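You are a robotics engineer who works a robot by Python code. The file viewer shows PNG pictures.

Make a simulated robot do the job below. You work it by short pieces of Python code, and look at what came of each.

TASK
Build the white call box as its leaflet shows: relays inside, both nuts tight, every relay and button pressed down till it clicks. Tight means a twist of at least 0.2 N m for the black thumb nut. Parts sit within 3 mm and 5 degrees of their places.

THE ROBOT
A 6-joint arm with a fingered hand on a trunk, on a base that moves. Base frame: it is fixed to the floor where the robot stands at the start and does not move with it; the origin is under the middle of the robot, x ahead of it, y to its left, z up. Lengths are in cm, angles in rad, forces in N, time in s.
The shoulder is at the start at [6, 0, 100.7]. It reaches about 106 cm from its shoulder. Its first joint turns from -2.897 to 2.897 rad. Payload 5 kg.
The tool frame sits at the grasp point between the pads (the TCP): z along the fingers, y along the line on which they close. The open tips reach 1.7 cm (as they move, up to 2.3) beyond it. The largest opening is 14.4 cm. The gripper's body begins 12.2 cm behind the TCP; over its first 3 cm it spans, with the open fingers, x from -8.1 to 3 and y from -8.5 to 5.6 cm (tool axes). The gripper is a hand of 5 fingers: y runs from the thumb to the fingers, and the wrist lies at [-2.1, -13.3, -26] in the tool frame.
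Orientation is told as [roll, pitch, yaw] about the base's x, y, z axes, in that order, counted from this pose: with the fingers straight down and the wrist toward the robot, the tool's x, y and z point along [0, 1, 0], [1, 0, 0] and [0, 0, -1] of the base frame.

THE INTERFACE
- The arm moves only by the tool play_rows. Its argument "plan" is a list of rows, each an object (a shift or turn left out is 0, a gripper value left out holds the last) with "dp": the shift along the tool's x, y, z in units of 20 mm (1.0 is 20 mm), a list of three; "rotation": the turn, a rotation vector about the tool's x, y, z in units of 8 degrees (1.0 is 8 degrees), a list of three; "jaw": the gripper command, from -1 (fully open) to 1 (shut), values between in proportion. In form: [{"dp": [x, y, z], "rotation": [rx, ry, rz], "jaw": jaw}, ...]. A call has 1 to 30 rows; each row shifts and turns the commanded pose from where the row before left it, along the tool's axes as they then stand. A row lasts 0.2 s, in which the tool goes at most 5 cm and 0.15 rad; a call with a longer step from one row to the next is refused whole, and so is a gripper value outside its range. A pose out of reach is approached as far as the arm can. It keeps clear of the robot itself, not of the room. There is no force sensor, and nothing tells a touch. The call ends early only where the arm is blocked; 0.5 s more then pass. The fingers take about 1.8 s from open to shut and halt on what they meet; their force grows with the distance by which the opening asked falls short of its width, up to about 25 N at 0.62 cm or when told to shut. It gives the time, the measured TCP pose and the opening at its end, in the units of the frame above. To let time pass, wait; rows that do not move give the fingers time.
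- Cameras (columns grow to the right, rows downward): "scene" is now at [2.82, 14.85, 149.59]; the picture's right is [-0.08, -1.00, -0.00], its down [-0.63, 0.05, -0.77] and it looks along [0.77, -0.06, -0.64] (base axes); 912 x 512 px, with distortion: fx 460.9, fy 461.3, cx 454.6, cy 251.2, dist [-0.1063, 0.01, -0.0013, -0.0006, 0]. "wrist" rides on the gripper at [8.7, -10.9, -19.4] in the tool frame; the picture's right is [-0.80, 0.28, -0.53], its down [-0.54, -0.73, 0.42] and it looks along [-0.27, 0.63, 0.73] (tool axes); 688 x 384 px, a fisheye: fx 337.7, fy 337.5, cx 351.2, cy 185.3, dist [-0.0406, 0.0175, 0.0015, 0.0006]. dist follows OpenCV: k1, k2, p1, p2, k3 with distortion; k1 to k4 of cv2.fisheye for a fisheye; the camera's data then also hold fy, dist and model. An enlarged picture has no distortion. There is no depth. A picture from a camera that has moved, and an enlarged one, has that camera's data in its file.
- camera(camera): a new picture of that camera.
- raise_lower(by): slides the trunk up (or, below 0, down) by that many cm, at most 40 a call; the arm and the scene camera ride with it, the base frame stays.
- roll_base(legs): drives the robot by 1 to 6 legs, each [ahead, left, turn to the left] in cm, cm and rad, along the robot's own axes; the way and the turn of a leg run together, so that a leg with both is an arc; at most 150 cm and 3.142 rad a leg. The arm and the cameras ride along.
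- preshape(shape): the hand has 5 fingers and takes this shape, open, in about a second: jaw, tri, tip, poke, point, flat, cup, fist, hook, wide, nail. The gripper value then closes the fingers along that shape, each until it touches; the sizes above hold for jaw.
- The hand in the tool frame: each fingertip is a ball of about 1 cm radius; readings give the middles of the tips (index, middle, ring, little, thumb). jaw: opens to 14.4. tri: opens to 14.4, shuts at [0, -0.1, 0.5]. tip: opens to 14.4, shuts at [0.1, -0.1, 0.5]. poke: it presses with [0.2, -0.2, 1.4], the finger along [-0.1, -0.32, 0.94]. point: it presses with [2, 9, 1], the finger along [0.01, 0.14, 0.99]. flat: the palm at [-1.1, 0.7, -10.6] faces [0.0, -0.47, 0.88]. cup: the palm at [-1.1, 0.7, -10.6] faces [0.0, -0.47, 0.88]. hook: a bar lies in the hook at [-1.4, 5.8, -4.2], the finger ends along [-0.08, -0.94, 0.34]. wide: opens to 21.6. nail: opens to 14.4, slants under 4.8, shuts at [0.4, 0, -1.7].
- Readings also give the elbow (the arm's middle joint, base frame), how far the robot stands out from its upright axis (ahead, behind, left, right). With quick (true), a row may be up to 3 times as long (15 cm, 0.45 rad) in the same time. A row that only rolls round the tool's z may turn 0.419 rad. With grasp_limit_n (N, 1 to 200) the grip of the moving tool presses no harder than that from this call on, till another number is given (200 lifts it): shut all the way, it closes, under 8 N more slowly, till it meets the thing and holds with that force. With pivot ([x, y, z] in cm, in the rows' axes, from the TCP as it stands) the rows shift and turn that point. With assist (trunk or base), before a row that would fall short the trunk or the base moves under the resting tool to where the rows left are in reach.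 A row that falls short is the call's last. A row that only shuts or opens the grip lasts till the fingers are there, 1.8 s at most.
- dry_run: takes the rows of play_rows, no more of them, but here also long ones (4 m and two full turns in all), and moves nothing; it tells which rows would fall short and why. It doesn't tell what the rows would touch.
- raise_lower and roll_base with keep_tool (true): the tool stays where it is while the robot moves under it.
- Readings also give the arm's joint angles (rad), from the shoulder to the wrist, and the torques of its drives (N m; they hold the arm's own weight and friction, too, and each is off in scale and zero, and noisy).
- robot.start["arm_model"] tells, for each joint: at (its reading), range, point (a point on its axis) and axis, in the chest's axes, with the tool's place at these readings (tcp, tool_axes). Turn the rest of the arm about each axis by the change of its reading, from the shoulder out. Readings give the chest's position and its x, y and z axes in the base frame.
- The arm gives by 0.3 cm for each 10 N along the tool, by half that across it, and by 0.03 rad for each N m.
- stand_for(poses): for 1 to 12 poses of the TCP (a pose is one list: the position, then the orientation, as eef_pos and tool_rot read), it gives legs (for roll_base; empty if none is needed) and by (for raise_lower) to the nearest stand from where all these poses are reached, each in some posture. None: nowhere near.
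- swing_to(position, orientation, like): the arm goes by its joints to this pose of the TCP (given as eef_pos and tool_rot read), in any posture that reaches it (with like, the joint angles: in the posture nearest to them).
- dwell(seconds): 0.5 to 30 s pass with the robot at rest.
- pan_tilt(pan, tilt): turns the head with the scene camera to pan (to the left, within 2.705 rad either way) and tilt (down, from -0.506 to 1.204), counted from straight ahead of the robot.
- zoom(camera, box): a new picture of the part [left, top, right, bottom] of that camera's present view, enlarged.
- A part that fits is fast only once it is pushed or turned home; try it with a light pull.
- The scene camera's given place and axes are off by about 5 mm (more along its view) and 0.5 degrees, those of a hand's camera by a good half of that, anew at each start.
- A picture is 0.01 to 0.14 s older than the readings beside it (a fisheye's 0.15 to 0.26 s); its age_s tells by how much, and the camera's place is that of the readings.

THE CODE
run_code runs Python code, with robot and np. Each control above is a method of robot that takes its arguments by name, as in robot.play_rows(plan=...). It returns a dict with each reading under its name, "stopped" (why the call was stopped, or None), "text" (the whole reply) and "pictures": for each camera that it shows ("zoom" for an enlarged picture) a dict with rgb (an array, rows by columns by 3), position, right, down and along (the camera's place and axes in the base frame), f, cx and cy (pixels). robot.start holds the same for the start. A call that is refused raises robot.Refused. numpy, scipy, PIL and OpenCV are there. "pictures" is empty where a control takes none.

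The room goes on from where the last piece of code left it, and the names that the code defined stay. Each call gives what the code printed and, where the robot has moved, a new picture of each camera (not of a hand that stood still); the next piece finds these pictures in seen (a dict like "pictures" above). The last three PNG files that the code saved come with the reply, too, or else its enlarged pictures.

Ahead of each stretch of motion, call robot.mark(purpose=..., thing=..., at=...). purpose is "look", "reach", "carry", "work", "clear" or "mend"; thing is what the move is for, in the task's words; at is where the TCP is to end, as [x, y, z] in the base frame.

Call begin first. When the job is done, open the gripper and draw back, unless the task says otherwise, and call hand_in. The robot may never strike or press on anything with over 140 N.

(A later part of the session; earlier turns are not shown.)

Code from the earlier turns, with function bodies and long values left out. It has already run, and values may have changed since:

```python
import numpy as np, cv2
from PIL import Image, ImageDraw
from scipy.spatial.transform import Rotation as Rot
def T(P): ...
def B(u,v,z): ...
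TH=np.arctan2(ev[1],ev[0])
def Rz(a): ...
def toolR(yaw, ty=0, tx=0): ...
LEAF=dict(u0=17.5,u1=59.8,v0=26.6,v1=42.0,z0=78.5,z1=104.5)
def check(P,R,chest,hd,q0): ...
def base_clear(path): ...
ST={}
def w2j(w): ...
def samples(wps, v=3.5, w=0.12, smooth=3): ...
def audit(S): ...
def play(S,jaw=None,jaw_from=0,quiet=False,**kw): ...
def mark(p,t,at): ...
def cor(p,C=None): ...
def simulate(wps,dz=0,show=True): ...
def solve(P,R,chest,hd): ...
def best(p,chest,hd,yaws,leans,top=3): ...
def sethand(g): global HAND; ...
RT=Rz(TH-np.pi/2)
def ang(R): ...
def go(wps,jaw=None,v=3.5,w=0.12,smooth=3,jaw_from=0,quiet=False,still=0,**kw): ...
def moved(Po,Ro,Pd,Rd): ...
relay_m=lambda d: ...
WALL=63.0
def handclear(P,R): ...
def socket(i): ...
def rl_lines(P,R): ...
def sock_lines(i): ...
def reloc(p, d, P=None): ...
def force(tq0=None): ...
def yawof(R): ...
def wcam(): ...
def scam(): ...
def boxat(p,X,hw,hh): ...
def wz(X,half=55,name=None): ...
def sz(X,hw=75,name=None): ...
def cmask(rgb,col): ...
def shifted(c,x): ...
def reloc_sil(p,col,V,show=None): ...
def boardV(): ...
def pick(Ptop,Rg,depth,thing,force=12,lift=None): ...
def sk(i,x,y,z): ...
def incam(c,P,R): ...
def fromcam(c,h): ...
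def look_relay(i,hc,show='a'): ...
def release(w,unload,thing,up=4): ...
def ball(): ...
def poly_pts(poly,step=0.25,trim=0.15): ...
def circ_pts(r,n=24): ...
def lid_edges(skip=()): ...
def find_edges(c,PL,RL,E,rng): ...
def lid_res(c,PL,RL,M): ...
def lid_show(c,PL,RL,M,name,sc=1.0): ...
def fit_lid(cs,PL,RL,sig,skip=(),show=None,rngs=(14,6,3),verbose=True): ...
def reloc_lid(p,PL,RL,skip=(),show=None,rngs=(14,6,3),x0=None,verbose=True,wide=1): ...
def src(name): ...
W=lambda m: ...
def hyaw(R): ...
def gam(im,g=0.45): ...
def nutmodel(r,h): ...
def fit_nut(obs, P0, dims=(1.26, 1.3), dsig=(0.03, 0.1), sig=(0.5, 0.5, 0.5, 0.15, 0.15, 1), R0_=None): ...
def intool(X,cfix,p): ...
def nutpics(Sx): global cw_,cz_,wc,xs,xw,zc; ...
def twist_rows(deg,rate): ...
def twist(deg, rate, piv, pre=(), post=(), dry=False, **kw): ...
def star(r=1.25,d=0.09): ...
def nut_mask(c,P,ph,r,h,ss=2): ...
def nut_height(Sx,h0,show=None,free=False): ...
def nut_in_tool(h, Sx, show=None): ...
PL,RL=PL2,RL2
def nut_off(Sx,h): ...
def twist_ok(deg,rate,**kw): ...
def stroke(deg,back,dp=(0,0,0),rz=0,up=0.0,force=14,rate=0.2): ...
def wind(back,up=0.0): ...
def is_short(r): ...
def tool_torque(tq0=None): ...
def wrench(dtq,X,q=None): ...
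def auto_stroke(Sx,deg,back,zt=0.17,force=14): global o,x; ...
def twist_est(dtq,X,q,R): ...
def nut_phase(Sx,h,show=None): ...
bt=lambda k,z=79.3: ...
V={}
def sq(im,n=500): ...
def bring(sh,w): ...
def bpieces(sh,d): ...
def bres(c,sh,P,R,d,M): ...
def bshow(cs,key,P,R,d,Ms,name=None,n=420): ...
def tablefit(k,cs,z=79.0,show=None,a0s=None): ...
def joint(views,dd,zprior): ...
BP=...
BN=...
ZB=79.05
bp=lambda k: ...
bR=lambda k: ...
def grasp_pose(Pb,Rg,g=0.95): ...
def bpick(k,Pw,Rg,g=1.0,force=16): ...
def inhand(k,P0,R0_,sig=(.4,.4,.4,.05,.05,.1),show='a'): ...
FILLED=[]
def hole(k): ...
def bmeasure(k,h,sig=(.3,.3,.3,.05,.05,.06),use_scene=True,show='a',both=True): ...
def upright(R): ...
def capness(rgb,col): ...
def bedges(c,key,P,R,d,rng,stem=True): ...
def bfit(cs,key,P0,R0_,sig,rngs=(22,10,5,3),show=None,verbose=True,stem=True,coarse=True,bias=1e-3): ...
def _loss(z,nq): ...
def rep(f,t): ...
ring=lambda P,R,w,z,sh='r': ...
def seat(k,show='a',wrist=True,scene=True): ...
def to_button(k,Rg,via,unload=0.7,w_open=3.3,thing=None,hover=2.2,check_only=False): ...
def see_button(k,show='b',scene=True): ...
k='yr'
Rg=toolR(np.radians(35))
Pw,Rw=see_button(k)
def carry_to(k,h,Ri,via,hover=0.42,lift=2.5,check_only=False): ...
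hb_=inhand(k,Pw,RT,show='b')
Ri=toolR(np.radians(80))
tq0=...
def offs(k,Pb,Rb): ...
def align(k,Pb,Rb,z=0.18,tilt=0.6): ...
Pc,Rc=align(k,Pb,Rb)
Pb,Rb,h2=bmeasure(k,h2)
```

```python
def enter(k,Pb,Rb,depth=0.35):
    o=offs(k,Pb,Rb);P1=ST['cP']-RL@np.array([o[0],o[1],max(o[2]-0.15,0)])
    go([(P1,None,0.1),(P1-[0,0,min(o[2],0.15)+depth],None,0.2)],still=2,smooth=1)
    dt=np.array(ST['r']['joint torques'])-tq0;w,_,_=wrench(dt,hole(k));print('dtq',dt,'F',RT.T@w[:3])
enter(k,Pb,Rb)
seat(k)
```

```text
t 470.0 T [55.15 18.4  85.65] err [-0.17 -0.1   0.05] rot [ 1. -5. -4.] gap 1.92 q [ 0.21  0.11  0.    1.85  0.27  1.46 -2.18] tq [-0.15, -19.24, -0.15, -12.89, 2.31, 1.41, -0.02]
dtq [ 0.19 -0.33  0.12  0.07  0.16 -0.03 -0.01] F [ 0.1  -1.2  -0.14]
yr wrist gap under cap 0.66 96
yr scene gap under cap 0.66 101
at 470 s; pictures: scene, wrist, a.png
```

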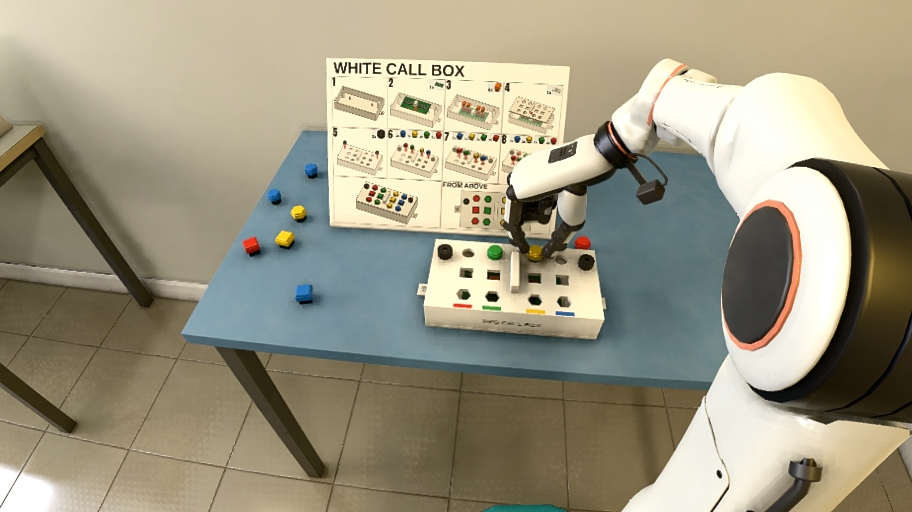

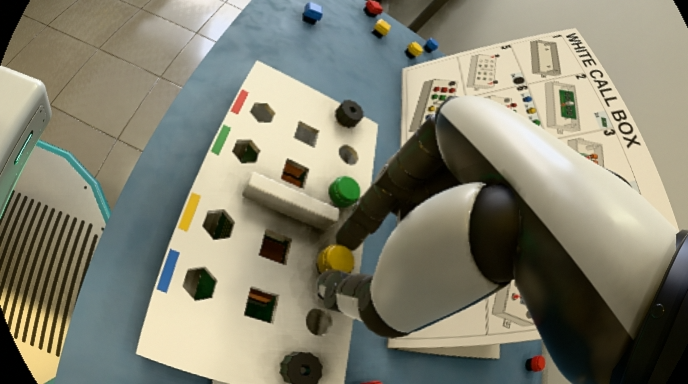

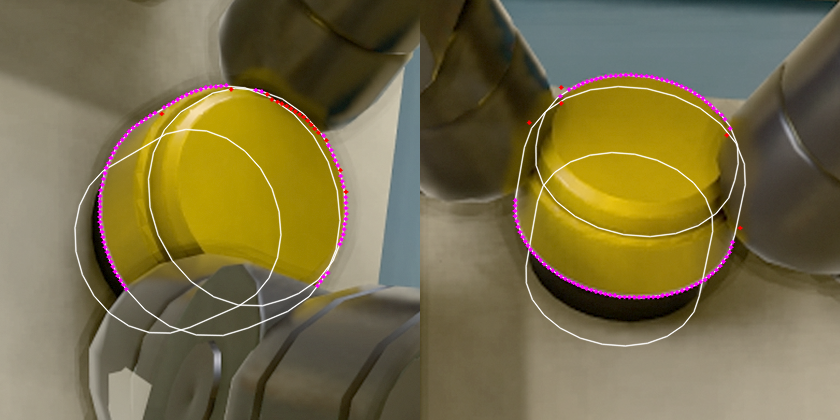

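```python
def press(k,gap,over=0.72):
    mark('work',BN[k],ST['P']-[0,0,gap])
    go([(ST['cP']+[0,0,-gap-over],None,0.35)],still=1)
    dt=np.array(ST['r']['joint torques'])-tq0;w,_,_=wrench(dt,hole(k));print('F',RT.T@w[:3],ST['r']['fingertips'][0],ST['r']['fingertips'][4])
    seat(k)
press(k,0.66)
V['gs']=[sz(bt('gs'),16)];V['gh']=[sz(bt('gh'),16)]
print(T(ST['chest']),ST['hd']-TH)
sethand(4.0)
for key in ['br','bh','rs','yh']:
    for dv in (0,7):
        ch=ST['chest']+dv*np.array([np.cos(ST['hd']),np.sin(ST['hd']),0])
        print(key,'forward',dv);best((BP[key][0],BP[key][1],80.7),ch,ST['hd'],range(0,121,15),[0],top=9)
```

```text
t 471.9 T [55.32 18.76 85.26] err [ 0.22 -0.12  1.04] rot [  2. -15.  -5.] gap 1.49 q [ 0.21  0.12  0.    1.85  0.28  1.44 -2.18] tq [-0.79, -12.97, -0.2, -5.33, 0.09, 1.23, 0.02]
F [ -0.59  -8.11 -14.21] [0.2, 1.39, 0.46] [-0.28, -1.38, 0.12]
yr wrist gap under cap 0.00 80
yr scene gap under cap 0.01 94
[ 63.7  -34.49  88.82] 0.0949944871375144
br forward 0
    5.6 yaw 15 lean 0.00 leaf 5.6 hand5 wall 23.0 hand7 [ 0.59 -0.71  1.18  0.36] 0.55
    5.3 yaw 60 lean 0.00 leaf 5.3 hand5 wall 20.5 hand8 [ 0.49 -0.05  1.15 -0.76] 0.46
    5.0 yaw 30 lean 0.00 leaf 5.0 hand5 wall 21.8 hand8 [ 0.69 -0.47  1.02  0.06] 0.66
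    4.9 yaw 45 lean 0.00 leaf 4.9 hand5 wall 20.9 hand8 [ 0.67 -0.22  1.   -0.35] 0.63
br forward 7
    5.6 yaw 15 lean 0.00 leaf 5.6 hand5 wall 23.0 hand7 [ 1.03 -0.75  1.01  0.58] 0.99
    5.3 yaw 60 lean 0.00 leaf 5.3 hand5 wall 20.5 hand8 [ 1.03  0.04  0.87 -0.68] 0.99
    5.0 yaw 30 lean 0.00 leaf 5.0 hand5 wall 21.8 hand8 [ 1.09 -0.51  0.85  0.25] 1.06
    4.9 yaw 0 lean 0.00 leaf 4.9 hand8 wall 22.7 hand15 [ 0.88 -0.93  1.26  0.78] 0.85
    4.9 yaw 45 lean 0.00 leaf 4.9 hand5 wall 20.9 hand8 [ 1.09 -0.21  0.79 -0.2 ] 1.06
    3.9 yaw 75 lean 0.00 leaf 3.9 hand2 wall 20.6 hand8 [ 0.88  0.17  1.07 -1.09] 0.85
    1.9 yaw 90 lean 0.00 leaf 1.9 hand3 wall 21.1 hand8 [ 0.62  0.16  1.36 -1.42] 0.58
bh forward 0
bh forward 7
    1.6 yaw 15 lean 0.00 leaf 1.6 hand5 wall 13.8 hand7 [ 0.82 -0.65  1.03  0.36] 0.78
    1.1 yaw 0 lean 0.00 leaf 1.1 hand5 wall 13.5 hand15 [ 0.66 -0.86  1.27  0.58] 0.63
rs forward 0
    10.9 yaw 75 lean 0.00 leaf 10.9 hand21 wall 34.7 hand8 [ 1.23  0.24  0.89 -1.04] 1.2
    10.9 yaw 90 lean 0.00 leaf 10.9 hand12 wall 35.2 hand8 [ 1.09  0.28  1.12 -1.4 ] 1.05
    10.2 yaw 105 lean 0.00 leaf 10.2 hand10 wall 32.9 wrist [ 0.87  0.23  1.4  -1.7 ] 0.83
    10.1 yaw 60 lean 0.00 leaf 10.1 hand21 wall 34.6 hand8 [ 1.32  0.06  0.72 -0.58] 1.24
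    9.7 yaw 45 lean 0.00 leaf 9.7 hand21 wall 35.0 hand8 [ 1.36 -0.26  0.68 -0.04] 1.2
    9.3 yaw 0 lean 0.00 leaf 9.3 hand18 wall 36.8 hand15 [ 1.17 -0.97  1.2   0.95] 1.13
    9.2 yaw 120 lean 0.00 leaf 9.2 wrist wall 29.9 wrist [ 0.49  0.09  1.78 -1.98] 0.46
    9.0 yaw 30 lean 0.00 leaf 9.0 hand18 wall 35.9 hand8 [ 1.35 -0.59  0.77  0.43] 1.21
    8.8 yaw 15 lean 0.00 leaf 8.8 hand18 wall 37.1 hand7 [ 1.29 -0.82  0.95  0.76] 1.25
rs forward 7
    10.9 yaw 75 lean 0.00 leaf 10.9 hand21 wall 34.7 hand8 [ 1.48  0.28  0.76 -0.97] 1.09
    10.9 yaw 90 lean 0.00 leaf 10.9 hand12 wall 35.2 hand8 [ 1.37  0.35  0.97 -1.37] 1.19
    10.2 yaw 105 lean 0.00 leaf 10.2 hand10 wall 32.9 wrist [ 1.22  0.32  1.22 -1.68] 1.18
    10.1 yaw 60 lean 0.00 leaf 10.1 hand21 wall 34.6 hand8 [ 1.55  0.03  0.62 -0.45] 1.02
    9.7 yaw 45 lean 0.00 leaf 9.7 hand21 wall 35.0 hand8 [ 1.57 -0.35  0.61  0.14] 1.0
    9.3 yaw 0 lean 0.00 leaf 9.3 hand18 wall 36.8 hand15 [ 1.37 -1.01  1.19  1.08] 1.2
    9.2 yaw 120 lean 0.00 leaf 9.2 wrist wall 29.9 wrist [ 1.02  0.23  1.5  -1.95] 0.99
    9.0 yaw 30 lean 0.00 leaf 9.0 hand18 wall 35.9 hand8 [ 1.55 -0.68  0.74  0.61] 1.02
    8.8 yaw 15 lean 0.00 leaf 8.8 hand18 wall 37.1 hand7 [ 1.48 -0.89  0.95  0.91] 1.09
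yh forward 0
    1.8 yaw 60 lean 0.00 leaf 1.8 hand5 wall 25.1 hand8 [ 1.15  0.14  0.85 -0.83] 1.12
    1.3 yaw 75 lean 0.00 leaf 1.3 hand5 wall 25.2 hand8 [ 1.01  0.23  1.06 -1.22] 0.98
    1.3 yaw 90 lean 0.00 leaf 1.3 hand11 wall 25.7 hand8 [ 0.79  0.21  1.34 -1.54] 0.76
    0.8 yaw 45 lean 0.00 leaf 0.8 hand21 wall 25.5 hand8 [ 1.23 -0.1   0.74 -0.34] 1.19
yh forward 7
    1.8 yaw 60 lean 0.00 leaf 1.8 hand5 wall 25.1 hand8 [ 1.44  0.18  0.71 -0.76] 1.13
    1.3 yaw 75 lean 0.00 leaf 1.3 hand5 wall 25.2 hand8 [ 1.34  0.31  0.9  -1.2 ] 1.22
    1.3 yaw 90 lean 0.00 leaf 1.3 hand11 wall 25.7 hand8 [ 1.2   0.32  1.14 -1.54] 1.16
    0.8 yaw 45 lean 0.00 leaf 0.8 hand21 wall 25.5 hand8 [ 1.49 -0.13  0.62 -0.21] 1.08
at 472 s; pictures: scene, wrist, a.png
```

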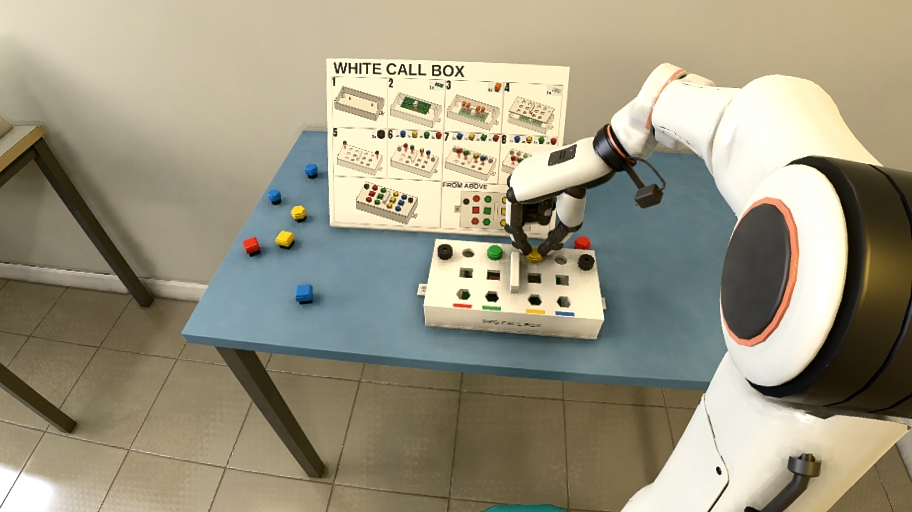

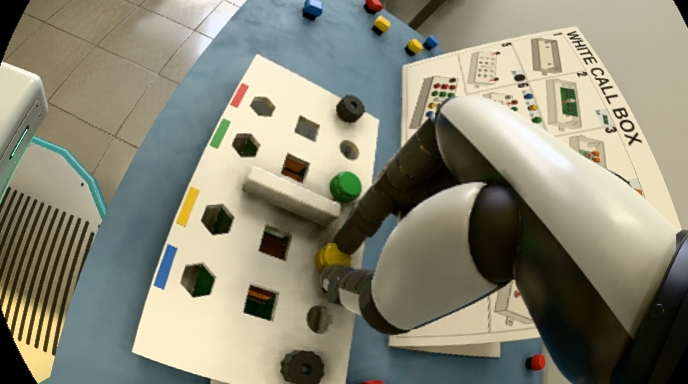

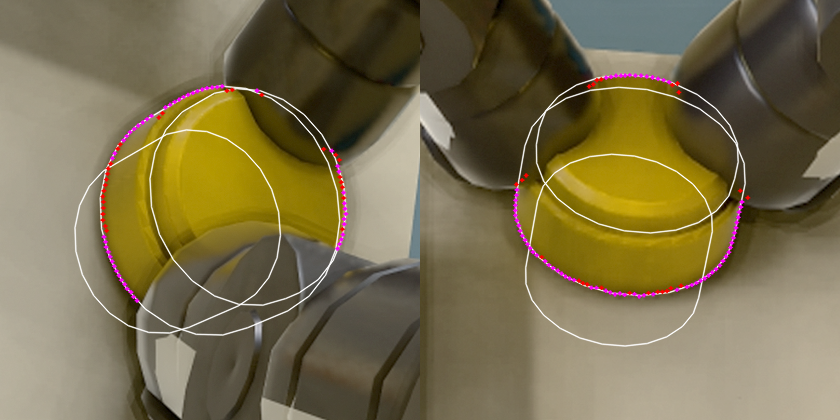

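```python
ims=[]
for key in ['gs','gh']:
    p=V[key][0];ims.append(sq(p['rgb']))
Image.fromarray(np.hstack(ims)).save('a.png')
```

```text
# lib3.py
at 472 s; pictures: a.png
```

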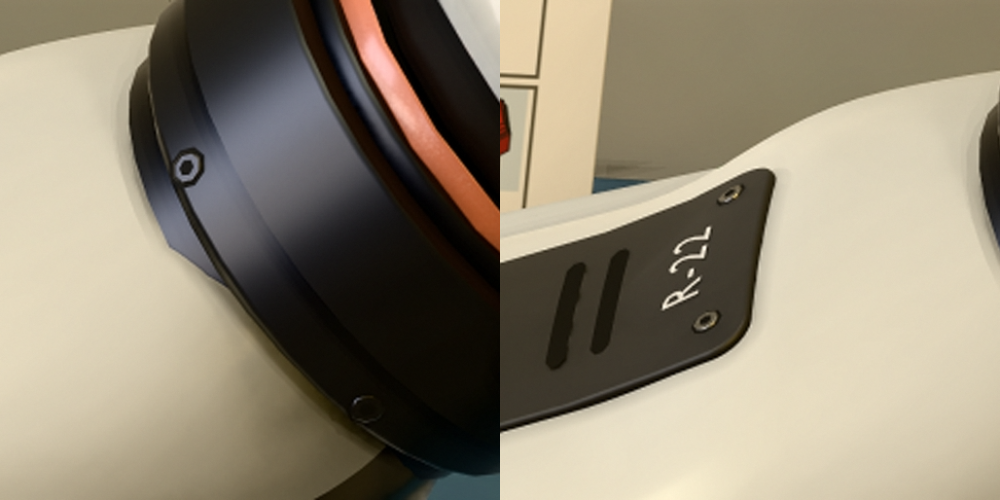

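```python
sethand(4.0);hd=ST['hd'];fw_=np.array([np.cos(hd),np.sin(hd),0]);lf_=np.array([-np.sin(hd),np.cos(hd),0])
def options(Pb,ch,yaws,leans,g=0.92,top=4):
    out=[]
    for yaw in yaws:
        for l in leans:
            R=toolR(np.radians(yaw),l);P=grasp_pose(Pb,R,g)
            if handclear(P,R)<0.3: continue
            q=solve(P,R,ch,hd)
            if q is None: continue
            c=check(P,R,ch,hd,q);out.append((min(c['leaf'][0],c['wall'][0],8*c['m'],8*(abs(q[5])-.2)),yaw,l,c))
    out.sort(key=lambda t:-t[0])
    for o in out[:top]: print('    yaw %d lean %.2f leaf %.1f %s wall %.1f %s'%(o[1],o[2],*o[3]['leaf'],*o[3]['wall']),o[3]['q'],o[3]['m'])
for f_,l_,dz in [(7,0,0),(7,0,8),(10,0,0),(10,0,8),(13,0,0),(13,0,6),(10,-5,4)]:
    ch=ST['chest']+f_*fw_+l_*lf_+[0,0,dz];print((f_,l_,dz),T(ch),base_clear(np.array([ch]))['FR'])
    options(bp('rr'),ch,range(60,131,10),[-.25,-.35,-.45,-.55],top=3)
```

```text
(7, 0, 0) [ 63.04 -27.52  88.82] 10.9
    yaw 80 lean -0.55 leaf 4.5 hand3 wall 3.8 hand18 [ 0.23  0.63  0.    1.31  0.62  0.99 -2.47] 0.53
    yaw 90 lean -0.45 leaf 7.4 hand3 wall 3.4 hand18 [ 0.25  0.79  0.    1.02  0.41  1.35 -2.54] 0.47
    yaw 80 lean -0.45 leaf 5.4 hand3 wall 2.9 hand18 [ 0.23  0.7   0.    1.17  0.49  1.13 -2.36] 0.65
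(7, 0, 8) [ 63.04 -27.52  96.82] 10.9
    yaw 80 lean -0.55 leaf 4.5 hand3 wall 3.8 hand18 [ 0.23  0.72  0.    1.37  0.77  0.89 -2.61] 0.39
    yaw 90 lean -0.45 leaf 7.4 hand3 wall 3.4 hand18 [ 0.25  0.86  0.    1.11  0.52  1.22 -2.62] 0.38
    yaw 80 lean -0.45 leaf 5.4 hand3 wall 2.9 hand18 [ 0.23  0.78  0.    1.25  0.61  1.01 -2.46] 0.54
(10, 0, 0) [ 62.75 -24.54  88.82] 9.1
    yaw 80 lean -0.55 leaf 4.5 hand3 wall 3.8 hand18 [ 0.24  0.55  0.    1.44  0.67  0.97 -2.52] 0.48
    yaw 90 lean -0.45 leaf 7.4 hand3 wall 3.4 hand18 [ 0.26  0.69  0.    1.19  0.45  1.3  -2.58] 0.42
    yaw 80 lean -0.45 leaf 5.4 hand3 wall 2.9 hand18 [ 0.24  0.61  0.    1.32  0.53  1.1  -2.4 ] 0.6
(10, 0, 8) [ 62.75 -24.54  96.82] 9.1
    yaw 80 lean -0.45 leaf 5.4 hand3 wall 2.9 hand18 [ 0.24  0.69  0.    1.39  0.66  0.98 -2.52] 0.48
    yaw 90 lean -0.45 leaf 7.4 hand3 wall 3.4 hand18 [ 0.26  0.76  0.    1.27  0.56  1.18 -2.67] 0.33
    yaw 80 lean -0.55 leaf 4.5 hand3 wall 3.8 hand18 [ 0.24  0.64  0.    1.5   0.83  0.87 -2.68] 0.32
(13, 0, 0) [ 62.47 -21.55  88.82] 7.6
    yaw 80 lean -0.55 leaf 4.5 hand3 wall 3.8 hand18 [ 0.25  0.47  0.    1.56  0.71  0.95 -2.57] 0.43
    yaw 90 lean -0.45 leaf 7.4 hand3 wall 3.4 hand18 [ 0.27  0.6   0.    1.34  0.49  1.27 -2.62] 0.38
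    yaw 80 lean -0.45 leaf 5.4 hand3 wall 2.9 hand18 [ 0.25  0.53  0.    1.45  0.57  1.07 -2.45] 0.55
(13, 0, 6) [ 62.47 -21.55  94.82] 7.6
    yaw 80 lean -0.45 leaf 5.4 hand3 wall 2.9 hand18 [ 0.25  0.59  0.    1.51  0.67  0.98 -2.54] 0.46
    yaw 70 lean -0.45 leaf 3.1 cam wall 2.5 hand18 [ 0.22  0.53  0.    1.59  0.75  0.78 -2.37] 0.63
    yaw 90 lean -0.45 leaf 7.4 hand3 wall 3.4 hand18 [ 0.27  0.66  0.    1.4   0.57  1.17 -2.7 ] 0.31
(10, -5, 4) [ 67.73 -24.06  92.82] 5.1
    yaw 80 lean -0.55 leaf 4.5 hand3 wall 3.8 hand18 [ 0.16  0.56  0.    1.52  0.78  0.83 -2.54] 0.47
    yaw 90 lean -0.45 leaf 7.4 hand3 wall 3.4 hand18 [ 0.19  0.69  0.    1.3   0.55  1.15 -2.56] 0.44
    yaw 80 lean -0.45 leaf 5.4 hand3 wall 2.9 hand18 [ 0.16  0.62  0.    1.41  0.62  0.95 -2.39] 0.61
at 472 s; pictures: none, as the robot has not moved
```

```python
ch=ST['chest']
print('rr');options(bp('rr'),ch,range(60,111,5),[-.35,-.4,-.45,-.5,-.55],top=8)
print('gs');
for y in (35,40,45,125,130,135): options(bp('gs'),ch,[y],[-.2,-.3,-.4,-.5,-.6,-.7],top=2)
print('gh')
for y in range(45,131,10): options(bp('gh'),ch,[y],[-.2,-.3,-.4,-.5,-.6,-.7],top=1)
print('bh');options(bp('bh'),ch,[-11.2,48.8,108.8],[-.6,-.5,-.4,-.3,-.2,-.1,0,.1,.2,.3],top=5)
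print('yh');options(bp('yh'),ch,[-38.3,21.7,81.7],[-.4,-.3,-.2,-.1,0,.1,.2],top=8)
print('br');options(bp('br'),ch,range(15,91,15),[-.3,-.2,-.1,0,.1],top=8)
```

```text
rr
    yaw 85 lean -0.55 leaf 5.7 hand3 wall 4.1 hand18 [ 0.22  0.93  0.    0.81  0.46  1.23 -2.42] 0.58
    yaw 90 lean -0.55 leaf 6.8 hand3 wall 4.3 hand18 [ 0.23  1.    0.    0.69  0.41  1.36 -2.51] 0.5
    yaw 80 lean -0.55 leaf 4.5 hand3 wall 3.8 hand18 [ 0.2   0.88  0.    0.9   0.49  1.11 -2.33] 0.67
    yaw 90 lean -0.50 leaf 7.1 hand3 wall 3.8 hand18 [ 0.23  1.08  0.    0.52  0.33  1.47 -2.45] 0.49
    yaw 85 lean -0.50 leaf 6.0 hand3 wall 3.6 hand18 [ 0.22  0.99  0.    0.68  0.38  1.32 -2.37] 0.63
    yaw 75 lean -0.55 leaf 3.4 hand3 wall 3.6 hand18 [ 0.19  0.83  0.    0.98  0.5   0.99 -2.23] 0.77
    yaw 80 lean -0.50 leaf 4.9 hand3 wall 3.4 hand18 [ 0.21  0.93  0.    0.8   0.41  1.2  -2.28] 0.72
    yaw 95 lean -0.55 leaf 7.9 hand2 wall 4.4 hand21 [ 0.24  1.09  0.    0.52  0.35  1.51 -2.58] 0.42
gs
    yaw 35 lean -0.50 leaf 2.0 cam wall 2.2 hand18 [ 0.2   0.76  0.    1.09  0.06  0.6  -1.19] 1.05
    yaw 35 lean -0.40 leaf 3.2 cam wall 1.6 hand18 [ 0.23  0.82  0.    0.97  0.1   0.76 -1.25] 0.93
    yaw 40 lean -0.50 leaf 3.7 cam wall 2.2 hand18 [ 0.22  0.76  0.    1.08  0.19  0.64 -1.39] 1.05
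    yaw 40 lean -0.60 leaf 2.7 cam wall 2.8 hand18 [ 0.2   0.71  0.    1.19  0.19  0.47 -1.36] 1.16
    yaw 45 lean -0.60 leaf 4.6 cam wall 2.9 hand18 [ 0.22  0.72  0.    1.19  0.35  0.52 -1.6 ] 1.15
    yaw 45 lean -0.50 leaf 5.5 cam wall 2.2 hand18 [ 0.24  0.77  0.    1.06  0.29  0.7  -1.58] 1.03
gh
    yaw 45 lean -0.40 leaf 0.5 cam wall 0.8 hand18 [ 0.18  0.85  0.    0.91  0.19  0.84 -1.44] 0.87
    yaw 55 lean -0.60 leaf 2.4 cam wall 2.4 hand18 [ 0.18  0.74  0.    1.14  0.46  0.62 -1.83] 1.11
    yaw 65 lean -0.70 leaf 5.3 hand3 wall 3.6 hand18 [ 0.22  0.72  0.    1.21  0.73  0.65 -2.29] 0.71
    yaw 75 lean -0.70 leaf 8.0 hand2 wall 4.1 hand18 [ 0.26  0.78  0.    1.12  0.72  0.87 -2.51] 0.49
    yaw 85 lean -0.60 leaf 9.9 hand4 wall 3.7 hand18 [ 0.3   0.96  0.    0.76  0.48  1.26 -2.53] 0.47
    yaw 95 lean -0.60 leaf 11.1 hand4 wall 4.0 hand21 [ 0.32  1.19  0.    0.37  0.35  1.6  -2.66] 0.33
bh
    yaw 48 lean -0.60 leaf 5.8 hand10 wall 16.1 hand18 [-0.69  1.12  0.    0.48 -0.84  1.01 -0.31] 0.44
    yaw 48 lean -0.50 leaf 5.2 hand5 wall 15.4 hand18 [-0.66  1.16  0.    0.38 -0.71  1.06 -0.41] 0.34
yh
    yaw 21 lean -0.40 leaf 3.3 hand18 wall 28.7 hand17 [-0.82  0.81  0.    0.97 -1.07  1.22  0.35] 0.94
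    yaw 21 lean -0.30 leaf 2.4 hand18 wall 28.4 hand8 [-0.79  0.76  0.    1.04 -0.96  1.12  0.38] 1.01
    yaw 81 lean -0.40 leaf 2.0 hand12 wall 29.3 hand18 [-0.61  0.57  0.    1.37  0.2   0.58 -1.25] 1.2
    yaw 81 lean -0.30 leaf 2.0 hand12 wall 28.4 hand18 [-0.58  0.62  0.    1.27  0.23  0.73 -1.31] 1.24
    yaw 81 lean -0.20 leaf 1.9 hand11 wall 27.5 hand18 [-0.55  0.68  0.    1.17  0.25  0.87 -1.34] 1.14
    yaw 81 lean -0.10 leaf 1.7 hand11 wall 26.5 hand8 [-0.52  0.74  0.    1.06  0.25  1.02 -1.36] 1.02
    yaw 21 lean -0.20 leaf 1.5 hand18 wall 27.9 hand8 [-0.76  0.71  0.    1.11 -0.85  1.02  0.41] 1.08
    yaw 81 lean 0.00 leaf 1.3 hand5 wall 25.3 hand8 [-0.49  0.82  0.    0.93  0.24  1.18 -1.37] 0.9
br
    yaw 60 lean -0.20 leaf 7.3 hand5 wall 22.4 hand18 [-0.65  0.94  0.    0.72 -0.21  0.94 -0.63] 0.69
    yaw 75 lean -0.30 leaf 6.6 hand10 wall 23.5 hand18 [-0.64  0.9   0.    0.8  -0.04  0.88 -1.  ] 0.76
    yaw 60 lean -0.30 leaf 7.8 hand10 wall 23.2 hand18 [-0.69  0.9   0.    0.8  -0.33  0.86 -0.54] 0.77
    yaw 45 lean -0.30 leaf 8.9 hand5 wall 23.2 hand18 [-0.74  0.96  0.    0.69 -0.63  1.   -0.17] 0.66
    yaw 45 lean -0.20 leaf 7.5 hand5 wall 22.6 hand18 [-0.7   0.96  0.    0.69 -0.49  0.99 -0.23] 0.66
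    yaw 45 lean -0.10 leaf 6.1 hand5 wall 21.8 hand8 [-0.67  0.96  0.    0.68 -0.35  0.99 -0.29] 0.65
    yaw 90 lean -0.30 leaf 5.7 hand10 wall 24.2 hand18 [-0.59  0.97  0.    0.68  0.14  1.05 -1.44] 0.65
    yaw 30 lean 0.00 leaf 4.9 hand5 wall 21.8 hand8 [-0.68  0.95  0.    0.7  -0.47  1.01  0.06] 0.66
at 472 s; pictures: none, as the robot has not moved
```

```python
FILLED.append(('r',2))
k='br';Rg=toolR(np.radians(45))
to_button(k,Rg,[(B(50,17.8,88.8),toolR(np.radians(78))),(B(22,18,88.5),toolR(np.radians(55)),4.5),(B(9,25,87.0),Rg,4.5)],unload=1.0,thing=BN['yr'])
Pw,Rw=see_button(k)
V['gs']=[sz(bt('gs'),16)];V['gh']=[sz(bt('gh'),16)]
Image.fromarray(np.hstack([sq(V[key][0]['rgb']) for key in('gs','gh')])).save('a.png')
```

```text
{'e': np.float64(0.0), 'm': np.float64(0.55), 'q5': np.float64(0.78), 'leaf': (np.float64(5.2), 'hand5'), 'wall': (np.float64(21.0), 'hand8'), 'n': 20}
t 478.2 T [ 4.18 33.7  83.11] err [ 0.06 -0.11  0.23] rot [-4. -0.  2.] gap 4.15 q [-0.62  0.97  0.    0.61 -0.24  1.08 -0.37] tq [0.34, -36.55, -0.37, -15.73, 0.2, -1.81, -0.09]
[]
br at [ 4.46 33.51 79.26] ang [ 0. -0. -0.] [(120, 138, 0.34)] sd [0.02 0.01 0.04] [0. 0. 0.] bias [0.]
   yaw -1.4438678117841391e-05 vs 0
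at 478 s; pictures: scene, wrist, b.png, a.png
```

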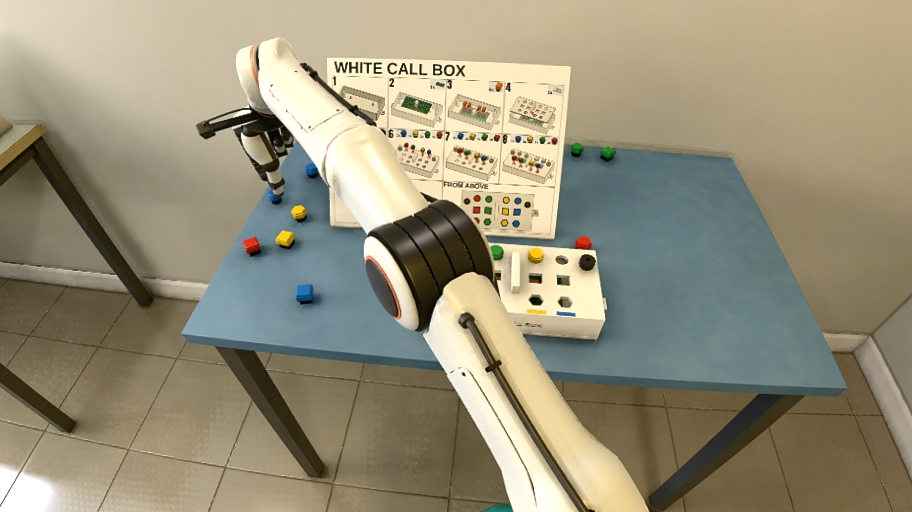

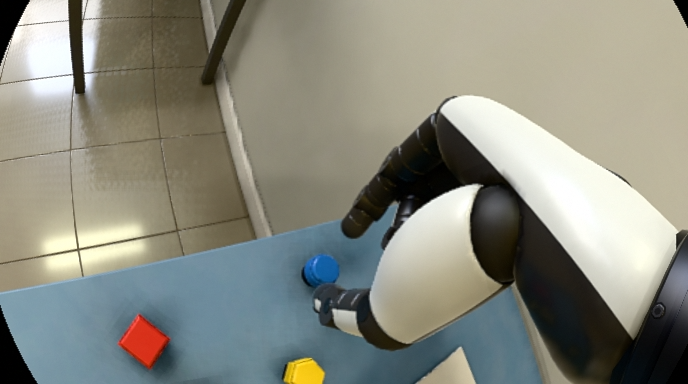

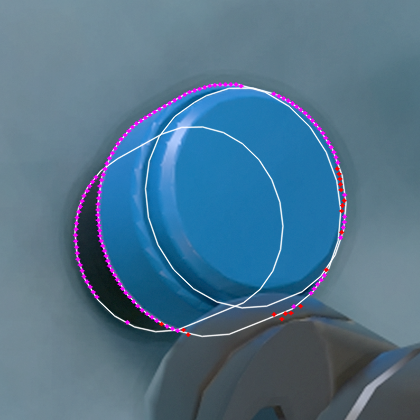

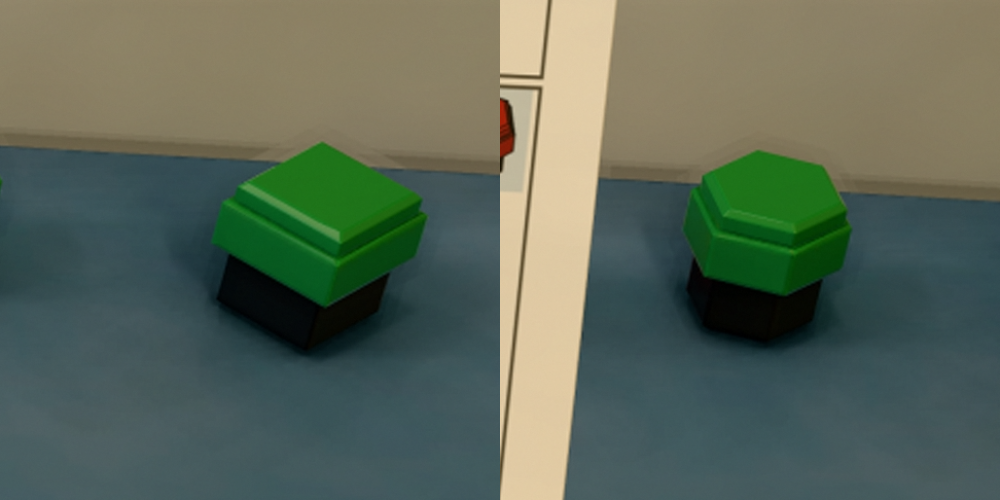

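```python
for key in ('gs','gh'):
    f=tablefit(key,[cor(V[key][0])],z=ZB);p=T(f[0]);BP[key]=(p[0],p[1],float(ang(f[1])[2]))
print(BP['gs'],BP['gh'])
bpick(k,Pw,Rg,g=0.88)
hb_=inhand(k,Pw,RT,show='b')
assert abs(hb_[0][0])<.35 and 1.3<hb_[0][2]<1.95
Ri=toolR(np.radians(113))
via=[(B(8,26,86.5),toolR(np.radians(48)),4.0),(B(22,18,88.8),toolR(np.radians(62)),4.5),(B(56,18.4,88.9),toolR(np.radians(108)),4.5)]
tq0=carry_to(k,(np.array([0,0.03,1.78]),None),Ri,via)
Pb,Rb,h2=bmeasure(k,hb_);print(h2[0])
```

```text
gs at [72.71 56.54 79.05] ang [ 0.   -0.   44.62] [(132, 139, 0.39)] sd [0.01 0.01 0.  ] [0.  0.  0.5] bias [0.]
gh at [65.8  57.26 79.05] ang [  0.     0.   -19.46] [(136, 161, 0.55)] sd [0.01 0.01 0.  ] [0.  0.  0.8] bias [0.]
(np.float64(72.71391150277266), np.float64(56.542915779427126), 44.61836917172898) (np.float64(65.80190619563145), np.float64(57.26123733839337), -19.46089674094521)
grip gap 2.31 tips [0.1, 1.77, 0.47] [0.0, -2.29, 0.37] None
t 481.4 T [ 4.45 33.57 80.69] err [ 0.    0.05 -0.03] rot [ 7. -5.  2.] gap 2.31 q [-0.62  0.93  0.    0.74 -0.2   0.95 -0.34] tq [0.26, -36.36, -0.28, -15.92, 0.19, -1.89, -0.05]
br at [ 4.35 33.1  79.29] ang [0.79 0.63 0.  ] [(106, 136, 0.41)] sd [0.02 0.01 0.04] [0.5 0.3 0. ] bias [0.]
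in tool [ 0.41 -0.27  1.39]
Traceback (most recent call last):
  File "code188", line 6, in <module>
    assert abs(hb_[0][0])<.35 and 1.3<hb_[0][2]<1.95
           ^^^^^^^^^^^^^^^^^^^^^^^^^^^^^^^^^^^^^^^^^
AssertionError
at 481 s; pictures: scene, wrist, b.png
```

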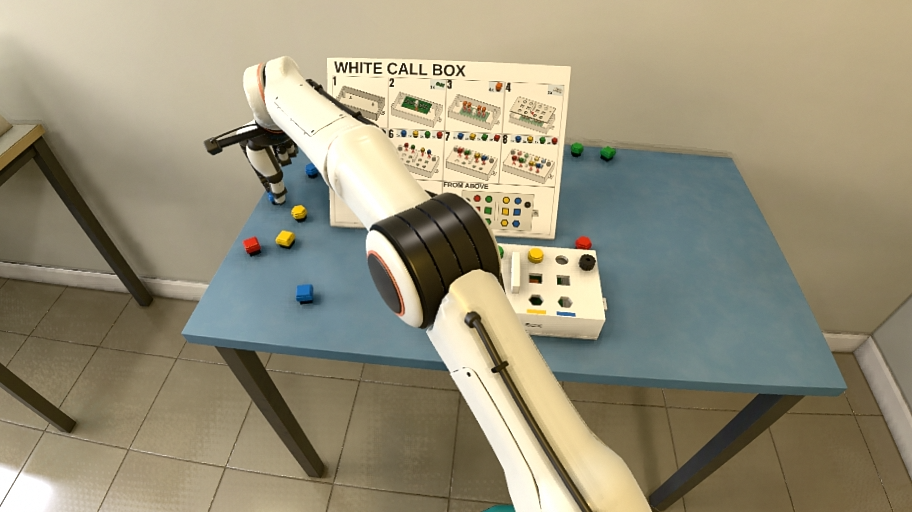

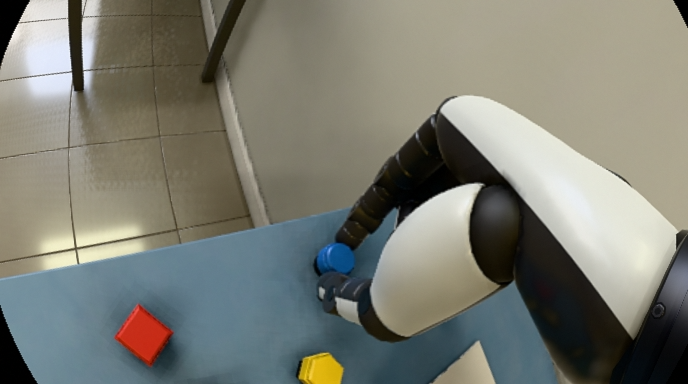

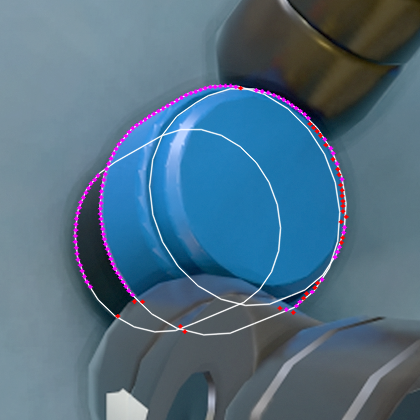

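```python
Ri=toolR(np.radians(113))
via=[(B(8,26,86.5),toolR(np.radians(48)),4.0),(B(22,18,88.8),toolR(np.radians(62)),4.5),(B(56,18.4,88.9),toolR(np.radians(108)),4.5)]
hb_=(np.array([0.32,-0.16,1.6]),hb_[1])
tq0=carry_to(k,hb_,Ri,via,hover=0.5)
Pb,Rb,h2=bmeasure(k,hb_);print(h2[0])
```

```text
{'e': np.float64(0.0), 'm': np.float64(0.16), 'q5': np.float64(0.82), 'leaf': (np.float64(4.5), 'hand5'), 'wall': (np.float64(21.1), 'hand8'), 'n': 21}
t 486.6 T [59.3  18.5  86.09] err [-0.11 -0.11 -0.32] rot [ 4. -1. -5.] gap 2.28 q [ 0.24  0.31  0.    1.59 -0.1   1.96 -2.83] tq [0.35, -22.25, -0.27, -12.28, 1.88, 2.12, -0.05]
[]
reloc_lid wrist [ 0.07 -0.01  0.04] [-0.4 -2.9 -1.7] inl 295 / 300 med 0.21
br at [59.39 18.3  84.5 ] ang [-0.93 -0.36 67.73] [(95, 131, 0.62)] sd [0.   0.02 0.04] [0.3 0.3 0. ] bias [-0.]
   wrist stem end vs hole [-0.1  -0.13  0.18] tilt/yaw [-1.   0.2 67.4]
reloc_lid scene [-0.04  0.01 -0.  ] [0.2 0.5 0.4] inl 295 / 335 med 0.19
br at [59.43 18.28 84.55] ang [-0.51 -0.07 67.73] [(78, 130, 0.89), (62, 153, 1.61)] sd [0.   0.   0.01] [0.4 0.3 0. ] bias [ 0. -0.]
   both  stem end vs hole [-0.07 -0.14  0.23] tilt/yaw [-0.5  0.2 67.4]
[ 0.28 -0.06  1.52]
at 487 s; pictures: scene, wrist, a.png
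```

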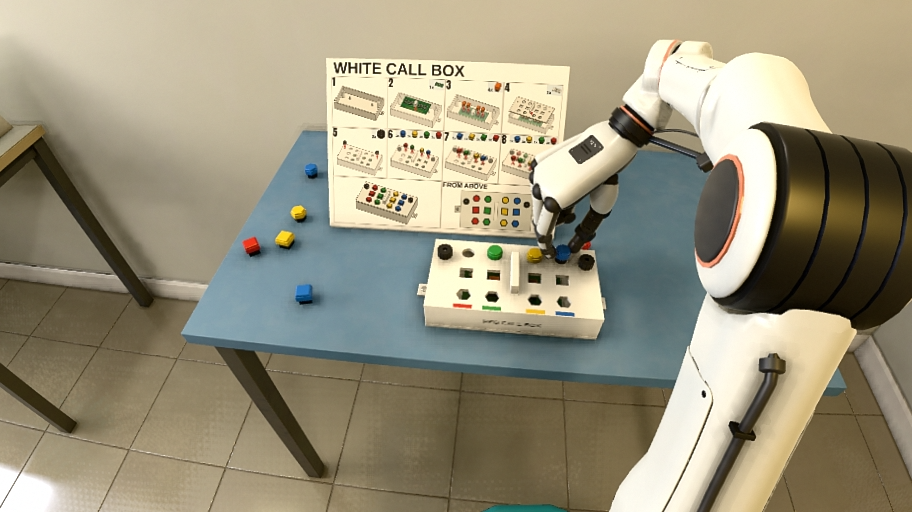

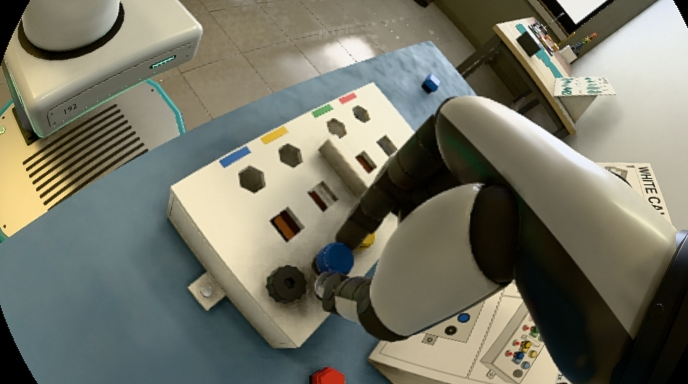

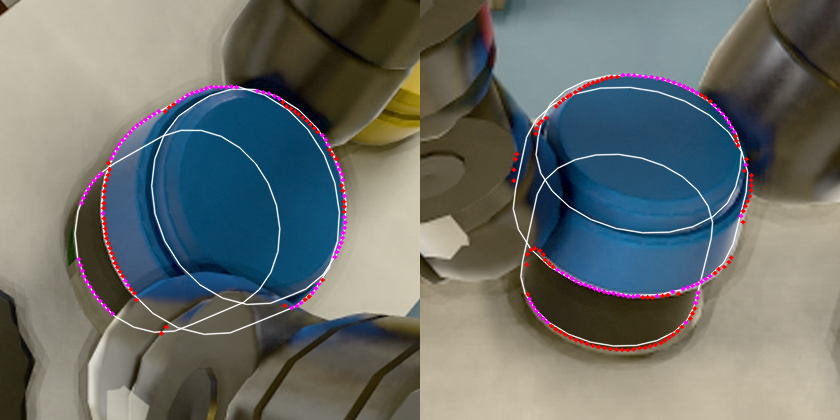

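```python
def refine(k,Pb,Rb,h,tol=0.05,n=2,z=0.2,**kw):
    for i in range(n):
        o=offs(k,Pb,Rb);a=Rot.from_matrix(RL.T@Rb).as_euler('xyz',degrees=True);per={'r':1e-9,'s':90,'h':60}[k[1]];ya=(a[2]+per/2)%per-per/2
        tilt=np.degrees(np.arccos(Rb[:,2]@RL[:,2]))
        if np.hypot(o[0],o[1])<tol and abs(ya)<0.9 and tilt<2.5: break
        Pc,Rc=align(k,Pb,Rb,z=min(z,o[2]) if o[2]>0.12 else 0.15,tilt=0.7 if tilt>1.5 else 0)
        go([(Pc,Rc,0.2)],still=2,quiet=True,smooth=1)
        Pb,Rb,h=bmeasure(k,h,**kw);tol=0.12
    return Pb,Rb,h
Pb,Rb,h2=refine(k,Pb,Rb,h2)
enter(k,Pb,Rb);seat(k,show='b')
```

```text
reloc_lid wrist [ 0.07 -0.09  0.12] [ 0.2 -2.9 -1.1] inl 302 / 306 med 0.2
br at [59.36 18.41 84.39] ang [-1.11 -0.24 67.73] [(89, 129, 0.76)] sd [0.01 0.02 0.04] [0.3 0.4 0. ] bias [-0.]
   wrist stem end vs hole [-0.13 -0.02  0.08] tilt/yaw [-1.1  0.4 67.4]
reloc_lid scene [-0.03  0.01 -0.  ] [0.1 0.5 0.5] inl 297 / 340 med 0.2
br at [59.5  18.37 84.6 ] ang [ 0.24  1.15 67.74] [(85, 127, 0.77), (75, 155, 1.24)] sd [0.   0.01 0.01] [0.4 0.3 0. ] bias [ 0. -0.]
   both  stem end vs hole [-0.03 -0.05  0.29] tilt/yaw [ 0.7  0.8 67.5]
t 488.6 T [59.33 18.65 85.35] err [-0.17 -0.07 -0.39] rot [ 4. -1. -5.] gap 2.28 q [ 0.24  0.32  0.    1.59 -0.09  1.95 -2.83] tq [0.15, -22.65, -0.2, -12.04, 2.09, 2.09, -0.09]
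dtq [-0.2  -0.4   0.07  0.24  0.21 -0.03 -0.04] F [-0.89 -2.09 -0.47]
br wrist gap under cap 0.73 105
br scene gap under cap 0.70 105
at 489 s; pictures: scene, wrist, a.png, b.png
```

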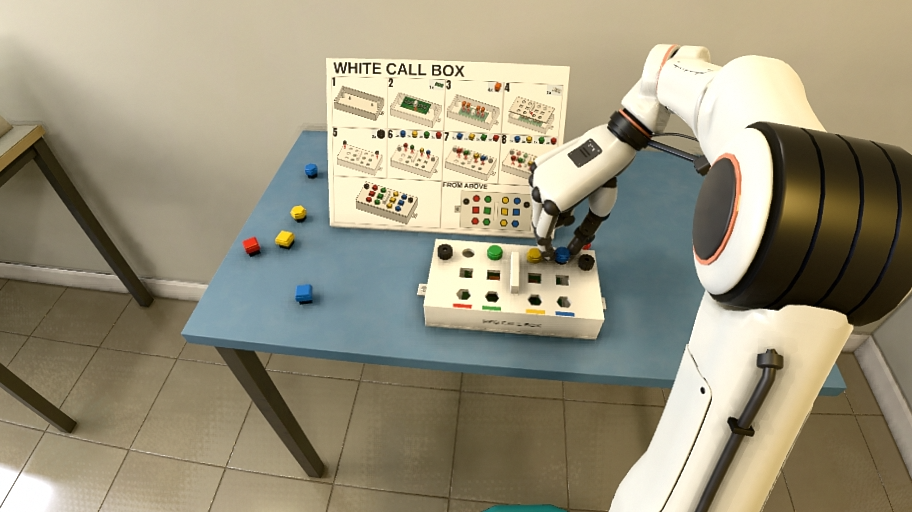

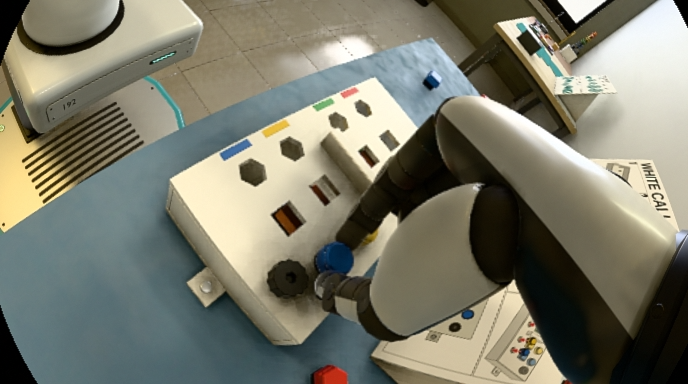

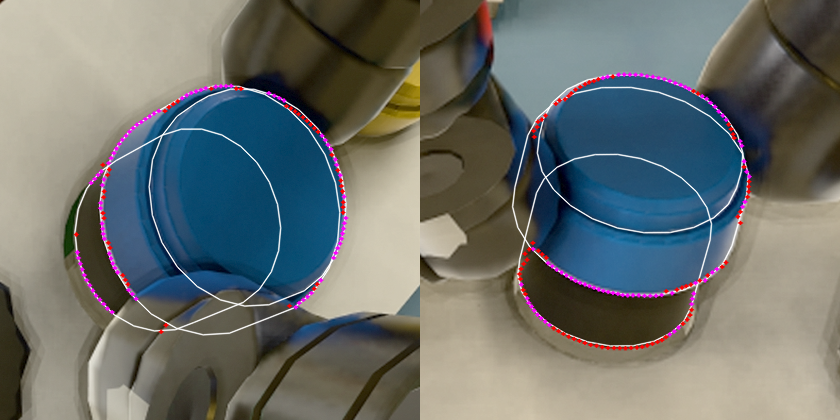

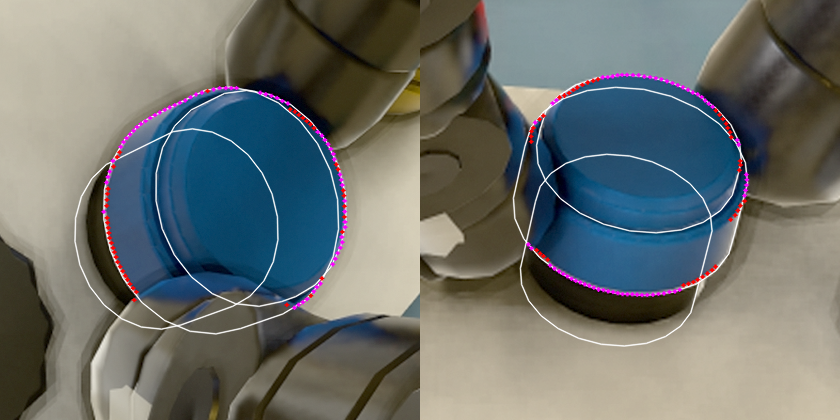

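```python
press(k,0.71)
# path check to the red round button behind the leaflet's right edge
Rg=toolR(np.radians(85),-0.53)
via=[(B(62,20,90),toolR(np.radians(105),-0.05)),(B(70,33,90),toolR(np.radians(92),-0.3),4.0),(B(70,48,88),Rg,4.0),(B(64,54.5,86),Rg,3.0)]
Pg=grasp_pose(bp('rr'),Rg);sethand(4.0)
simulate([(ST['cP']+[0,0,3.5],ST['cR'])]+[v[:2] for v in via]+[(Pg+[0,0,2.2],Rg),(Pg,Rg)])
print(LEAF,WALL)
```

```text
t 490.7 T [58.63 19.1  85.08] err [-0.01  0.75  0.77] rot [13. -6. -4.] gap 1.04 q [ 0.23  0.33  0.    1.59 -0.07  1.93 -2.83] tq [5.49, -13.7, -0.27, -2.76, -4.44, -0.06, 0.58]
F [ 11.64 -13.14 -18.07] [0.23, 0.7, 0.39] [-0.52, -0.37, -0.09]
br wrist gap under cap 0.03 91
br scene gap under cap 0.02 93
   [59.33 18.83 87.81] {'e': np.float64(0.0), 'm': np.float64(0.16), 'q5': np.float64(2.03), 'dq': np.float64(0.1), 'leaf': (9.8, 'hand21'), 'wall': (32.0, 'wrist'), 'n': 1} [ 0.24  0.31  0.    1.54 -0.13  2.03 -2.85]
   [62. 20. 90.] {'e': np.float64(0.0), 'm': np.float64(0.19), 'q5': np.float64(1.98), 'dq': np.float64(0.04), 'leaf': (9.9, 'hand21'), 'wall': (32.9, 'wrist'), 'n': 2} [ 0.31  0.27  0.    1.53 -0.07  1.98 -2.78]
   [70. 33. 90.] {'e': np.float64(0.0), 'm': np.float64(0.24), 'q5': np.float64(1.73), 'dq': np.float64(0.05), 'leaf': (5.4, 'hand18'), 'wall': (24.8, 'hand18'), 'n': 5} [ 0.44  0.45  0.    1.3   0.18  1.73 -2.7 ]
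   [70. 48. 88.] {'e': np.float64(0.0), 'm': np.float64(0.33), 'q5': np.float64(1.42), 'dq': np.float64(0.07), 'leaf': (3.5, 'hand15'), 'wall': (11.4, 'hand18'), 'n': 5} [ 0.39  0.7   0.    1.01  0.4   1.42 -2.58]
   [64.  54.5 86. ] {'e': np.float64(0.0), 'm': np.float64(0.47), 'q5': np.float64(1.4), 'dq': np.float64(0.15), 'leaf': (5.0, 'hand6'), 'wall': (4.9, 'hand18'), 'n': 3} [ 0.28  0.93  0.    0.66  0.35  1.42 -2.42]
   [59.72 55.57 82.8 ] {'e': np.float64(0.0), 'm': np.float64(0.6), 'q5': np.float64(1.31), 'dq': np.float64(0.06), 'leaf': (5.4, 'hand2'), 'wall': (3.9, 'hand18'), 'n': 2} [ 0.22  0.95  0.    0.71  0.39  1.31 -2.38]
   [59.72 55.57 80.6 ] {'e': np.float64(0.0), 'm': np.float64(0.6), 'q5': np.float64(1.27), 'dq': np.float64(0.05), 'leaf': (5.8, 'hand3'), 'wall': (3.9, 'hand18'), 'n': 1} [ 0.22  0.95  0.    0.76  0.43  1.27 -2.4 ]
{'u0': 17.0, 'u1': 59.9, 'v0': 27.5, 'v1': 43.1, 'z0': 77.9, 'z1': 104.2} 63.0
at 491 s; pictures: scene, wrist, a.png
```

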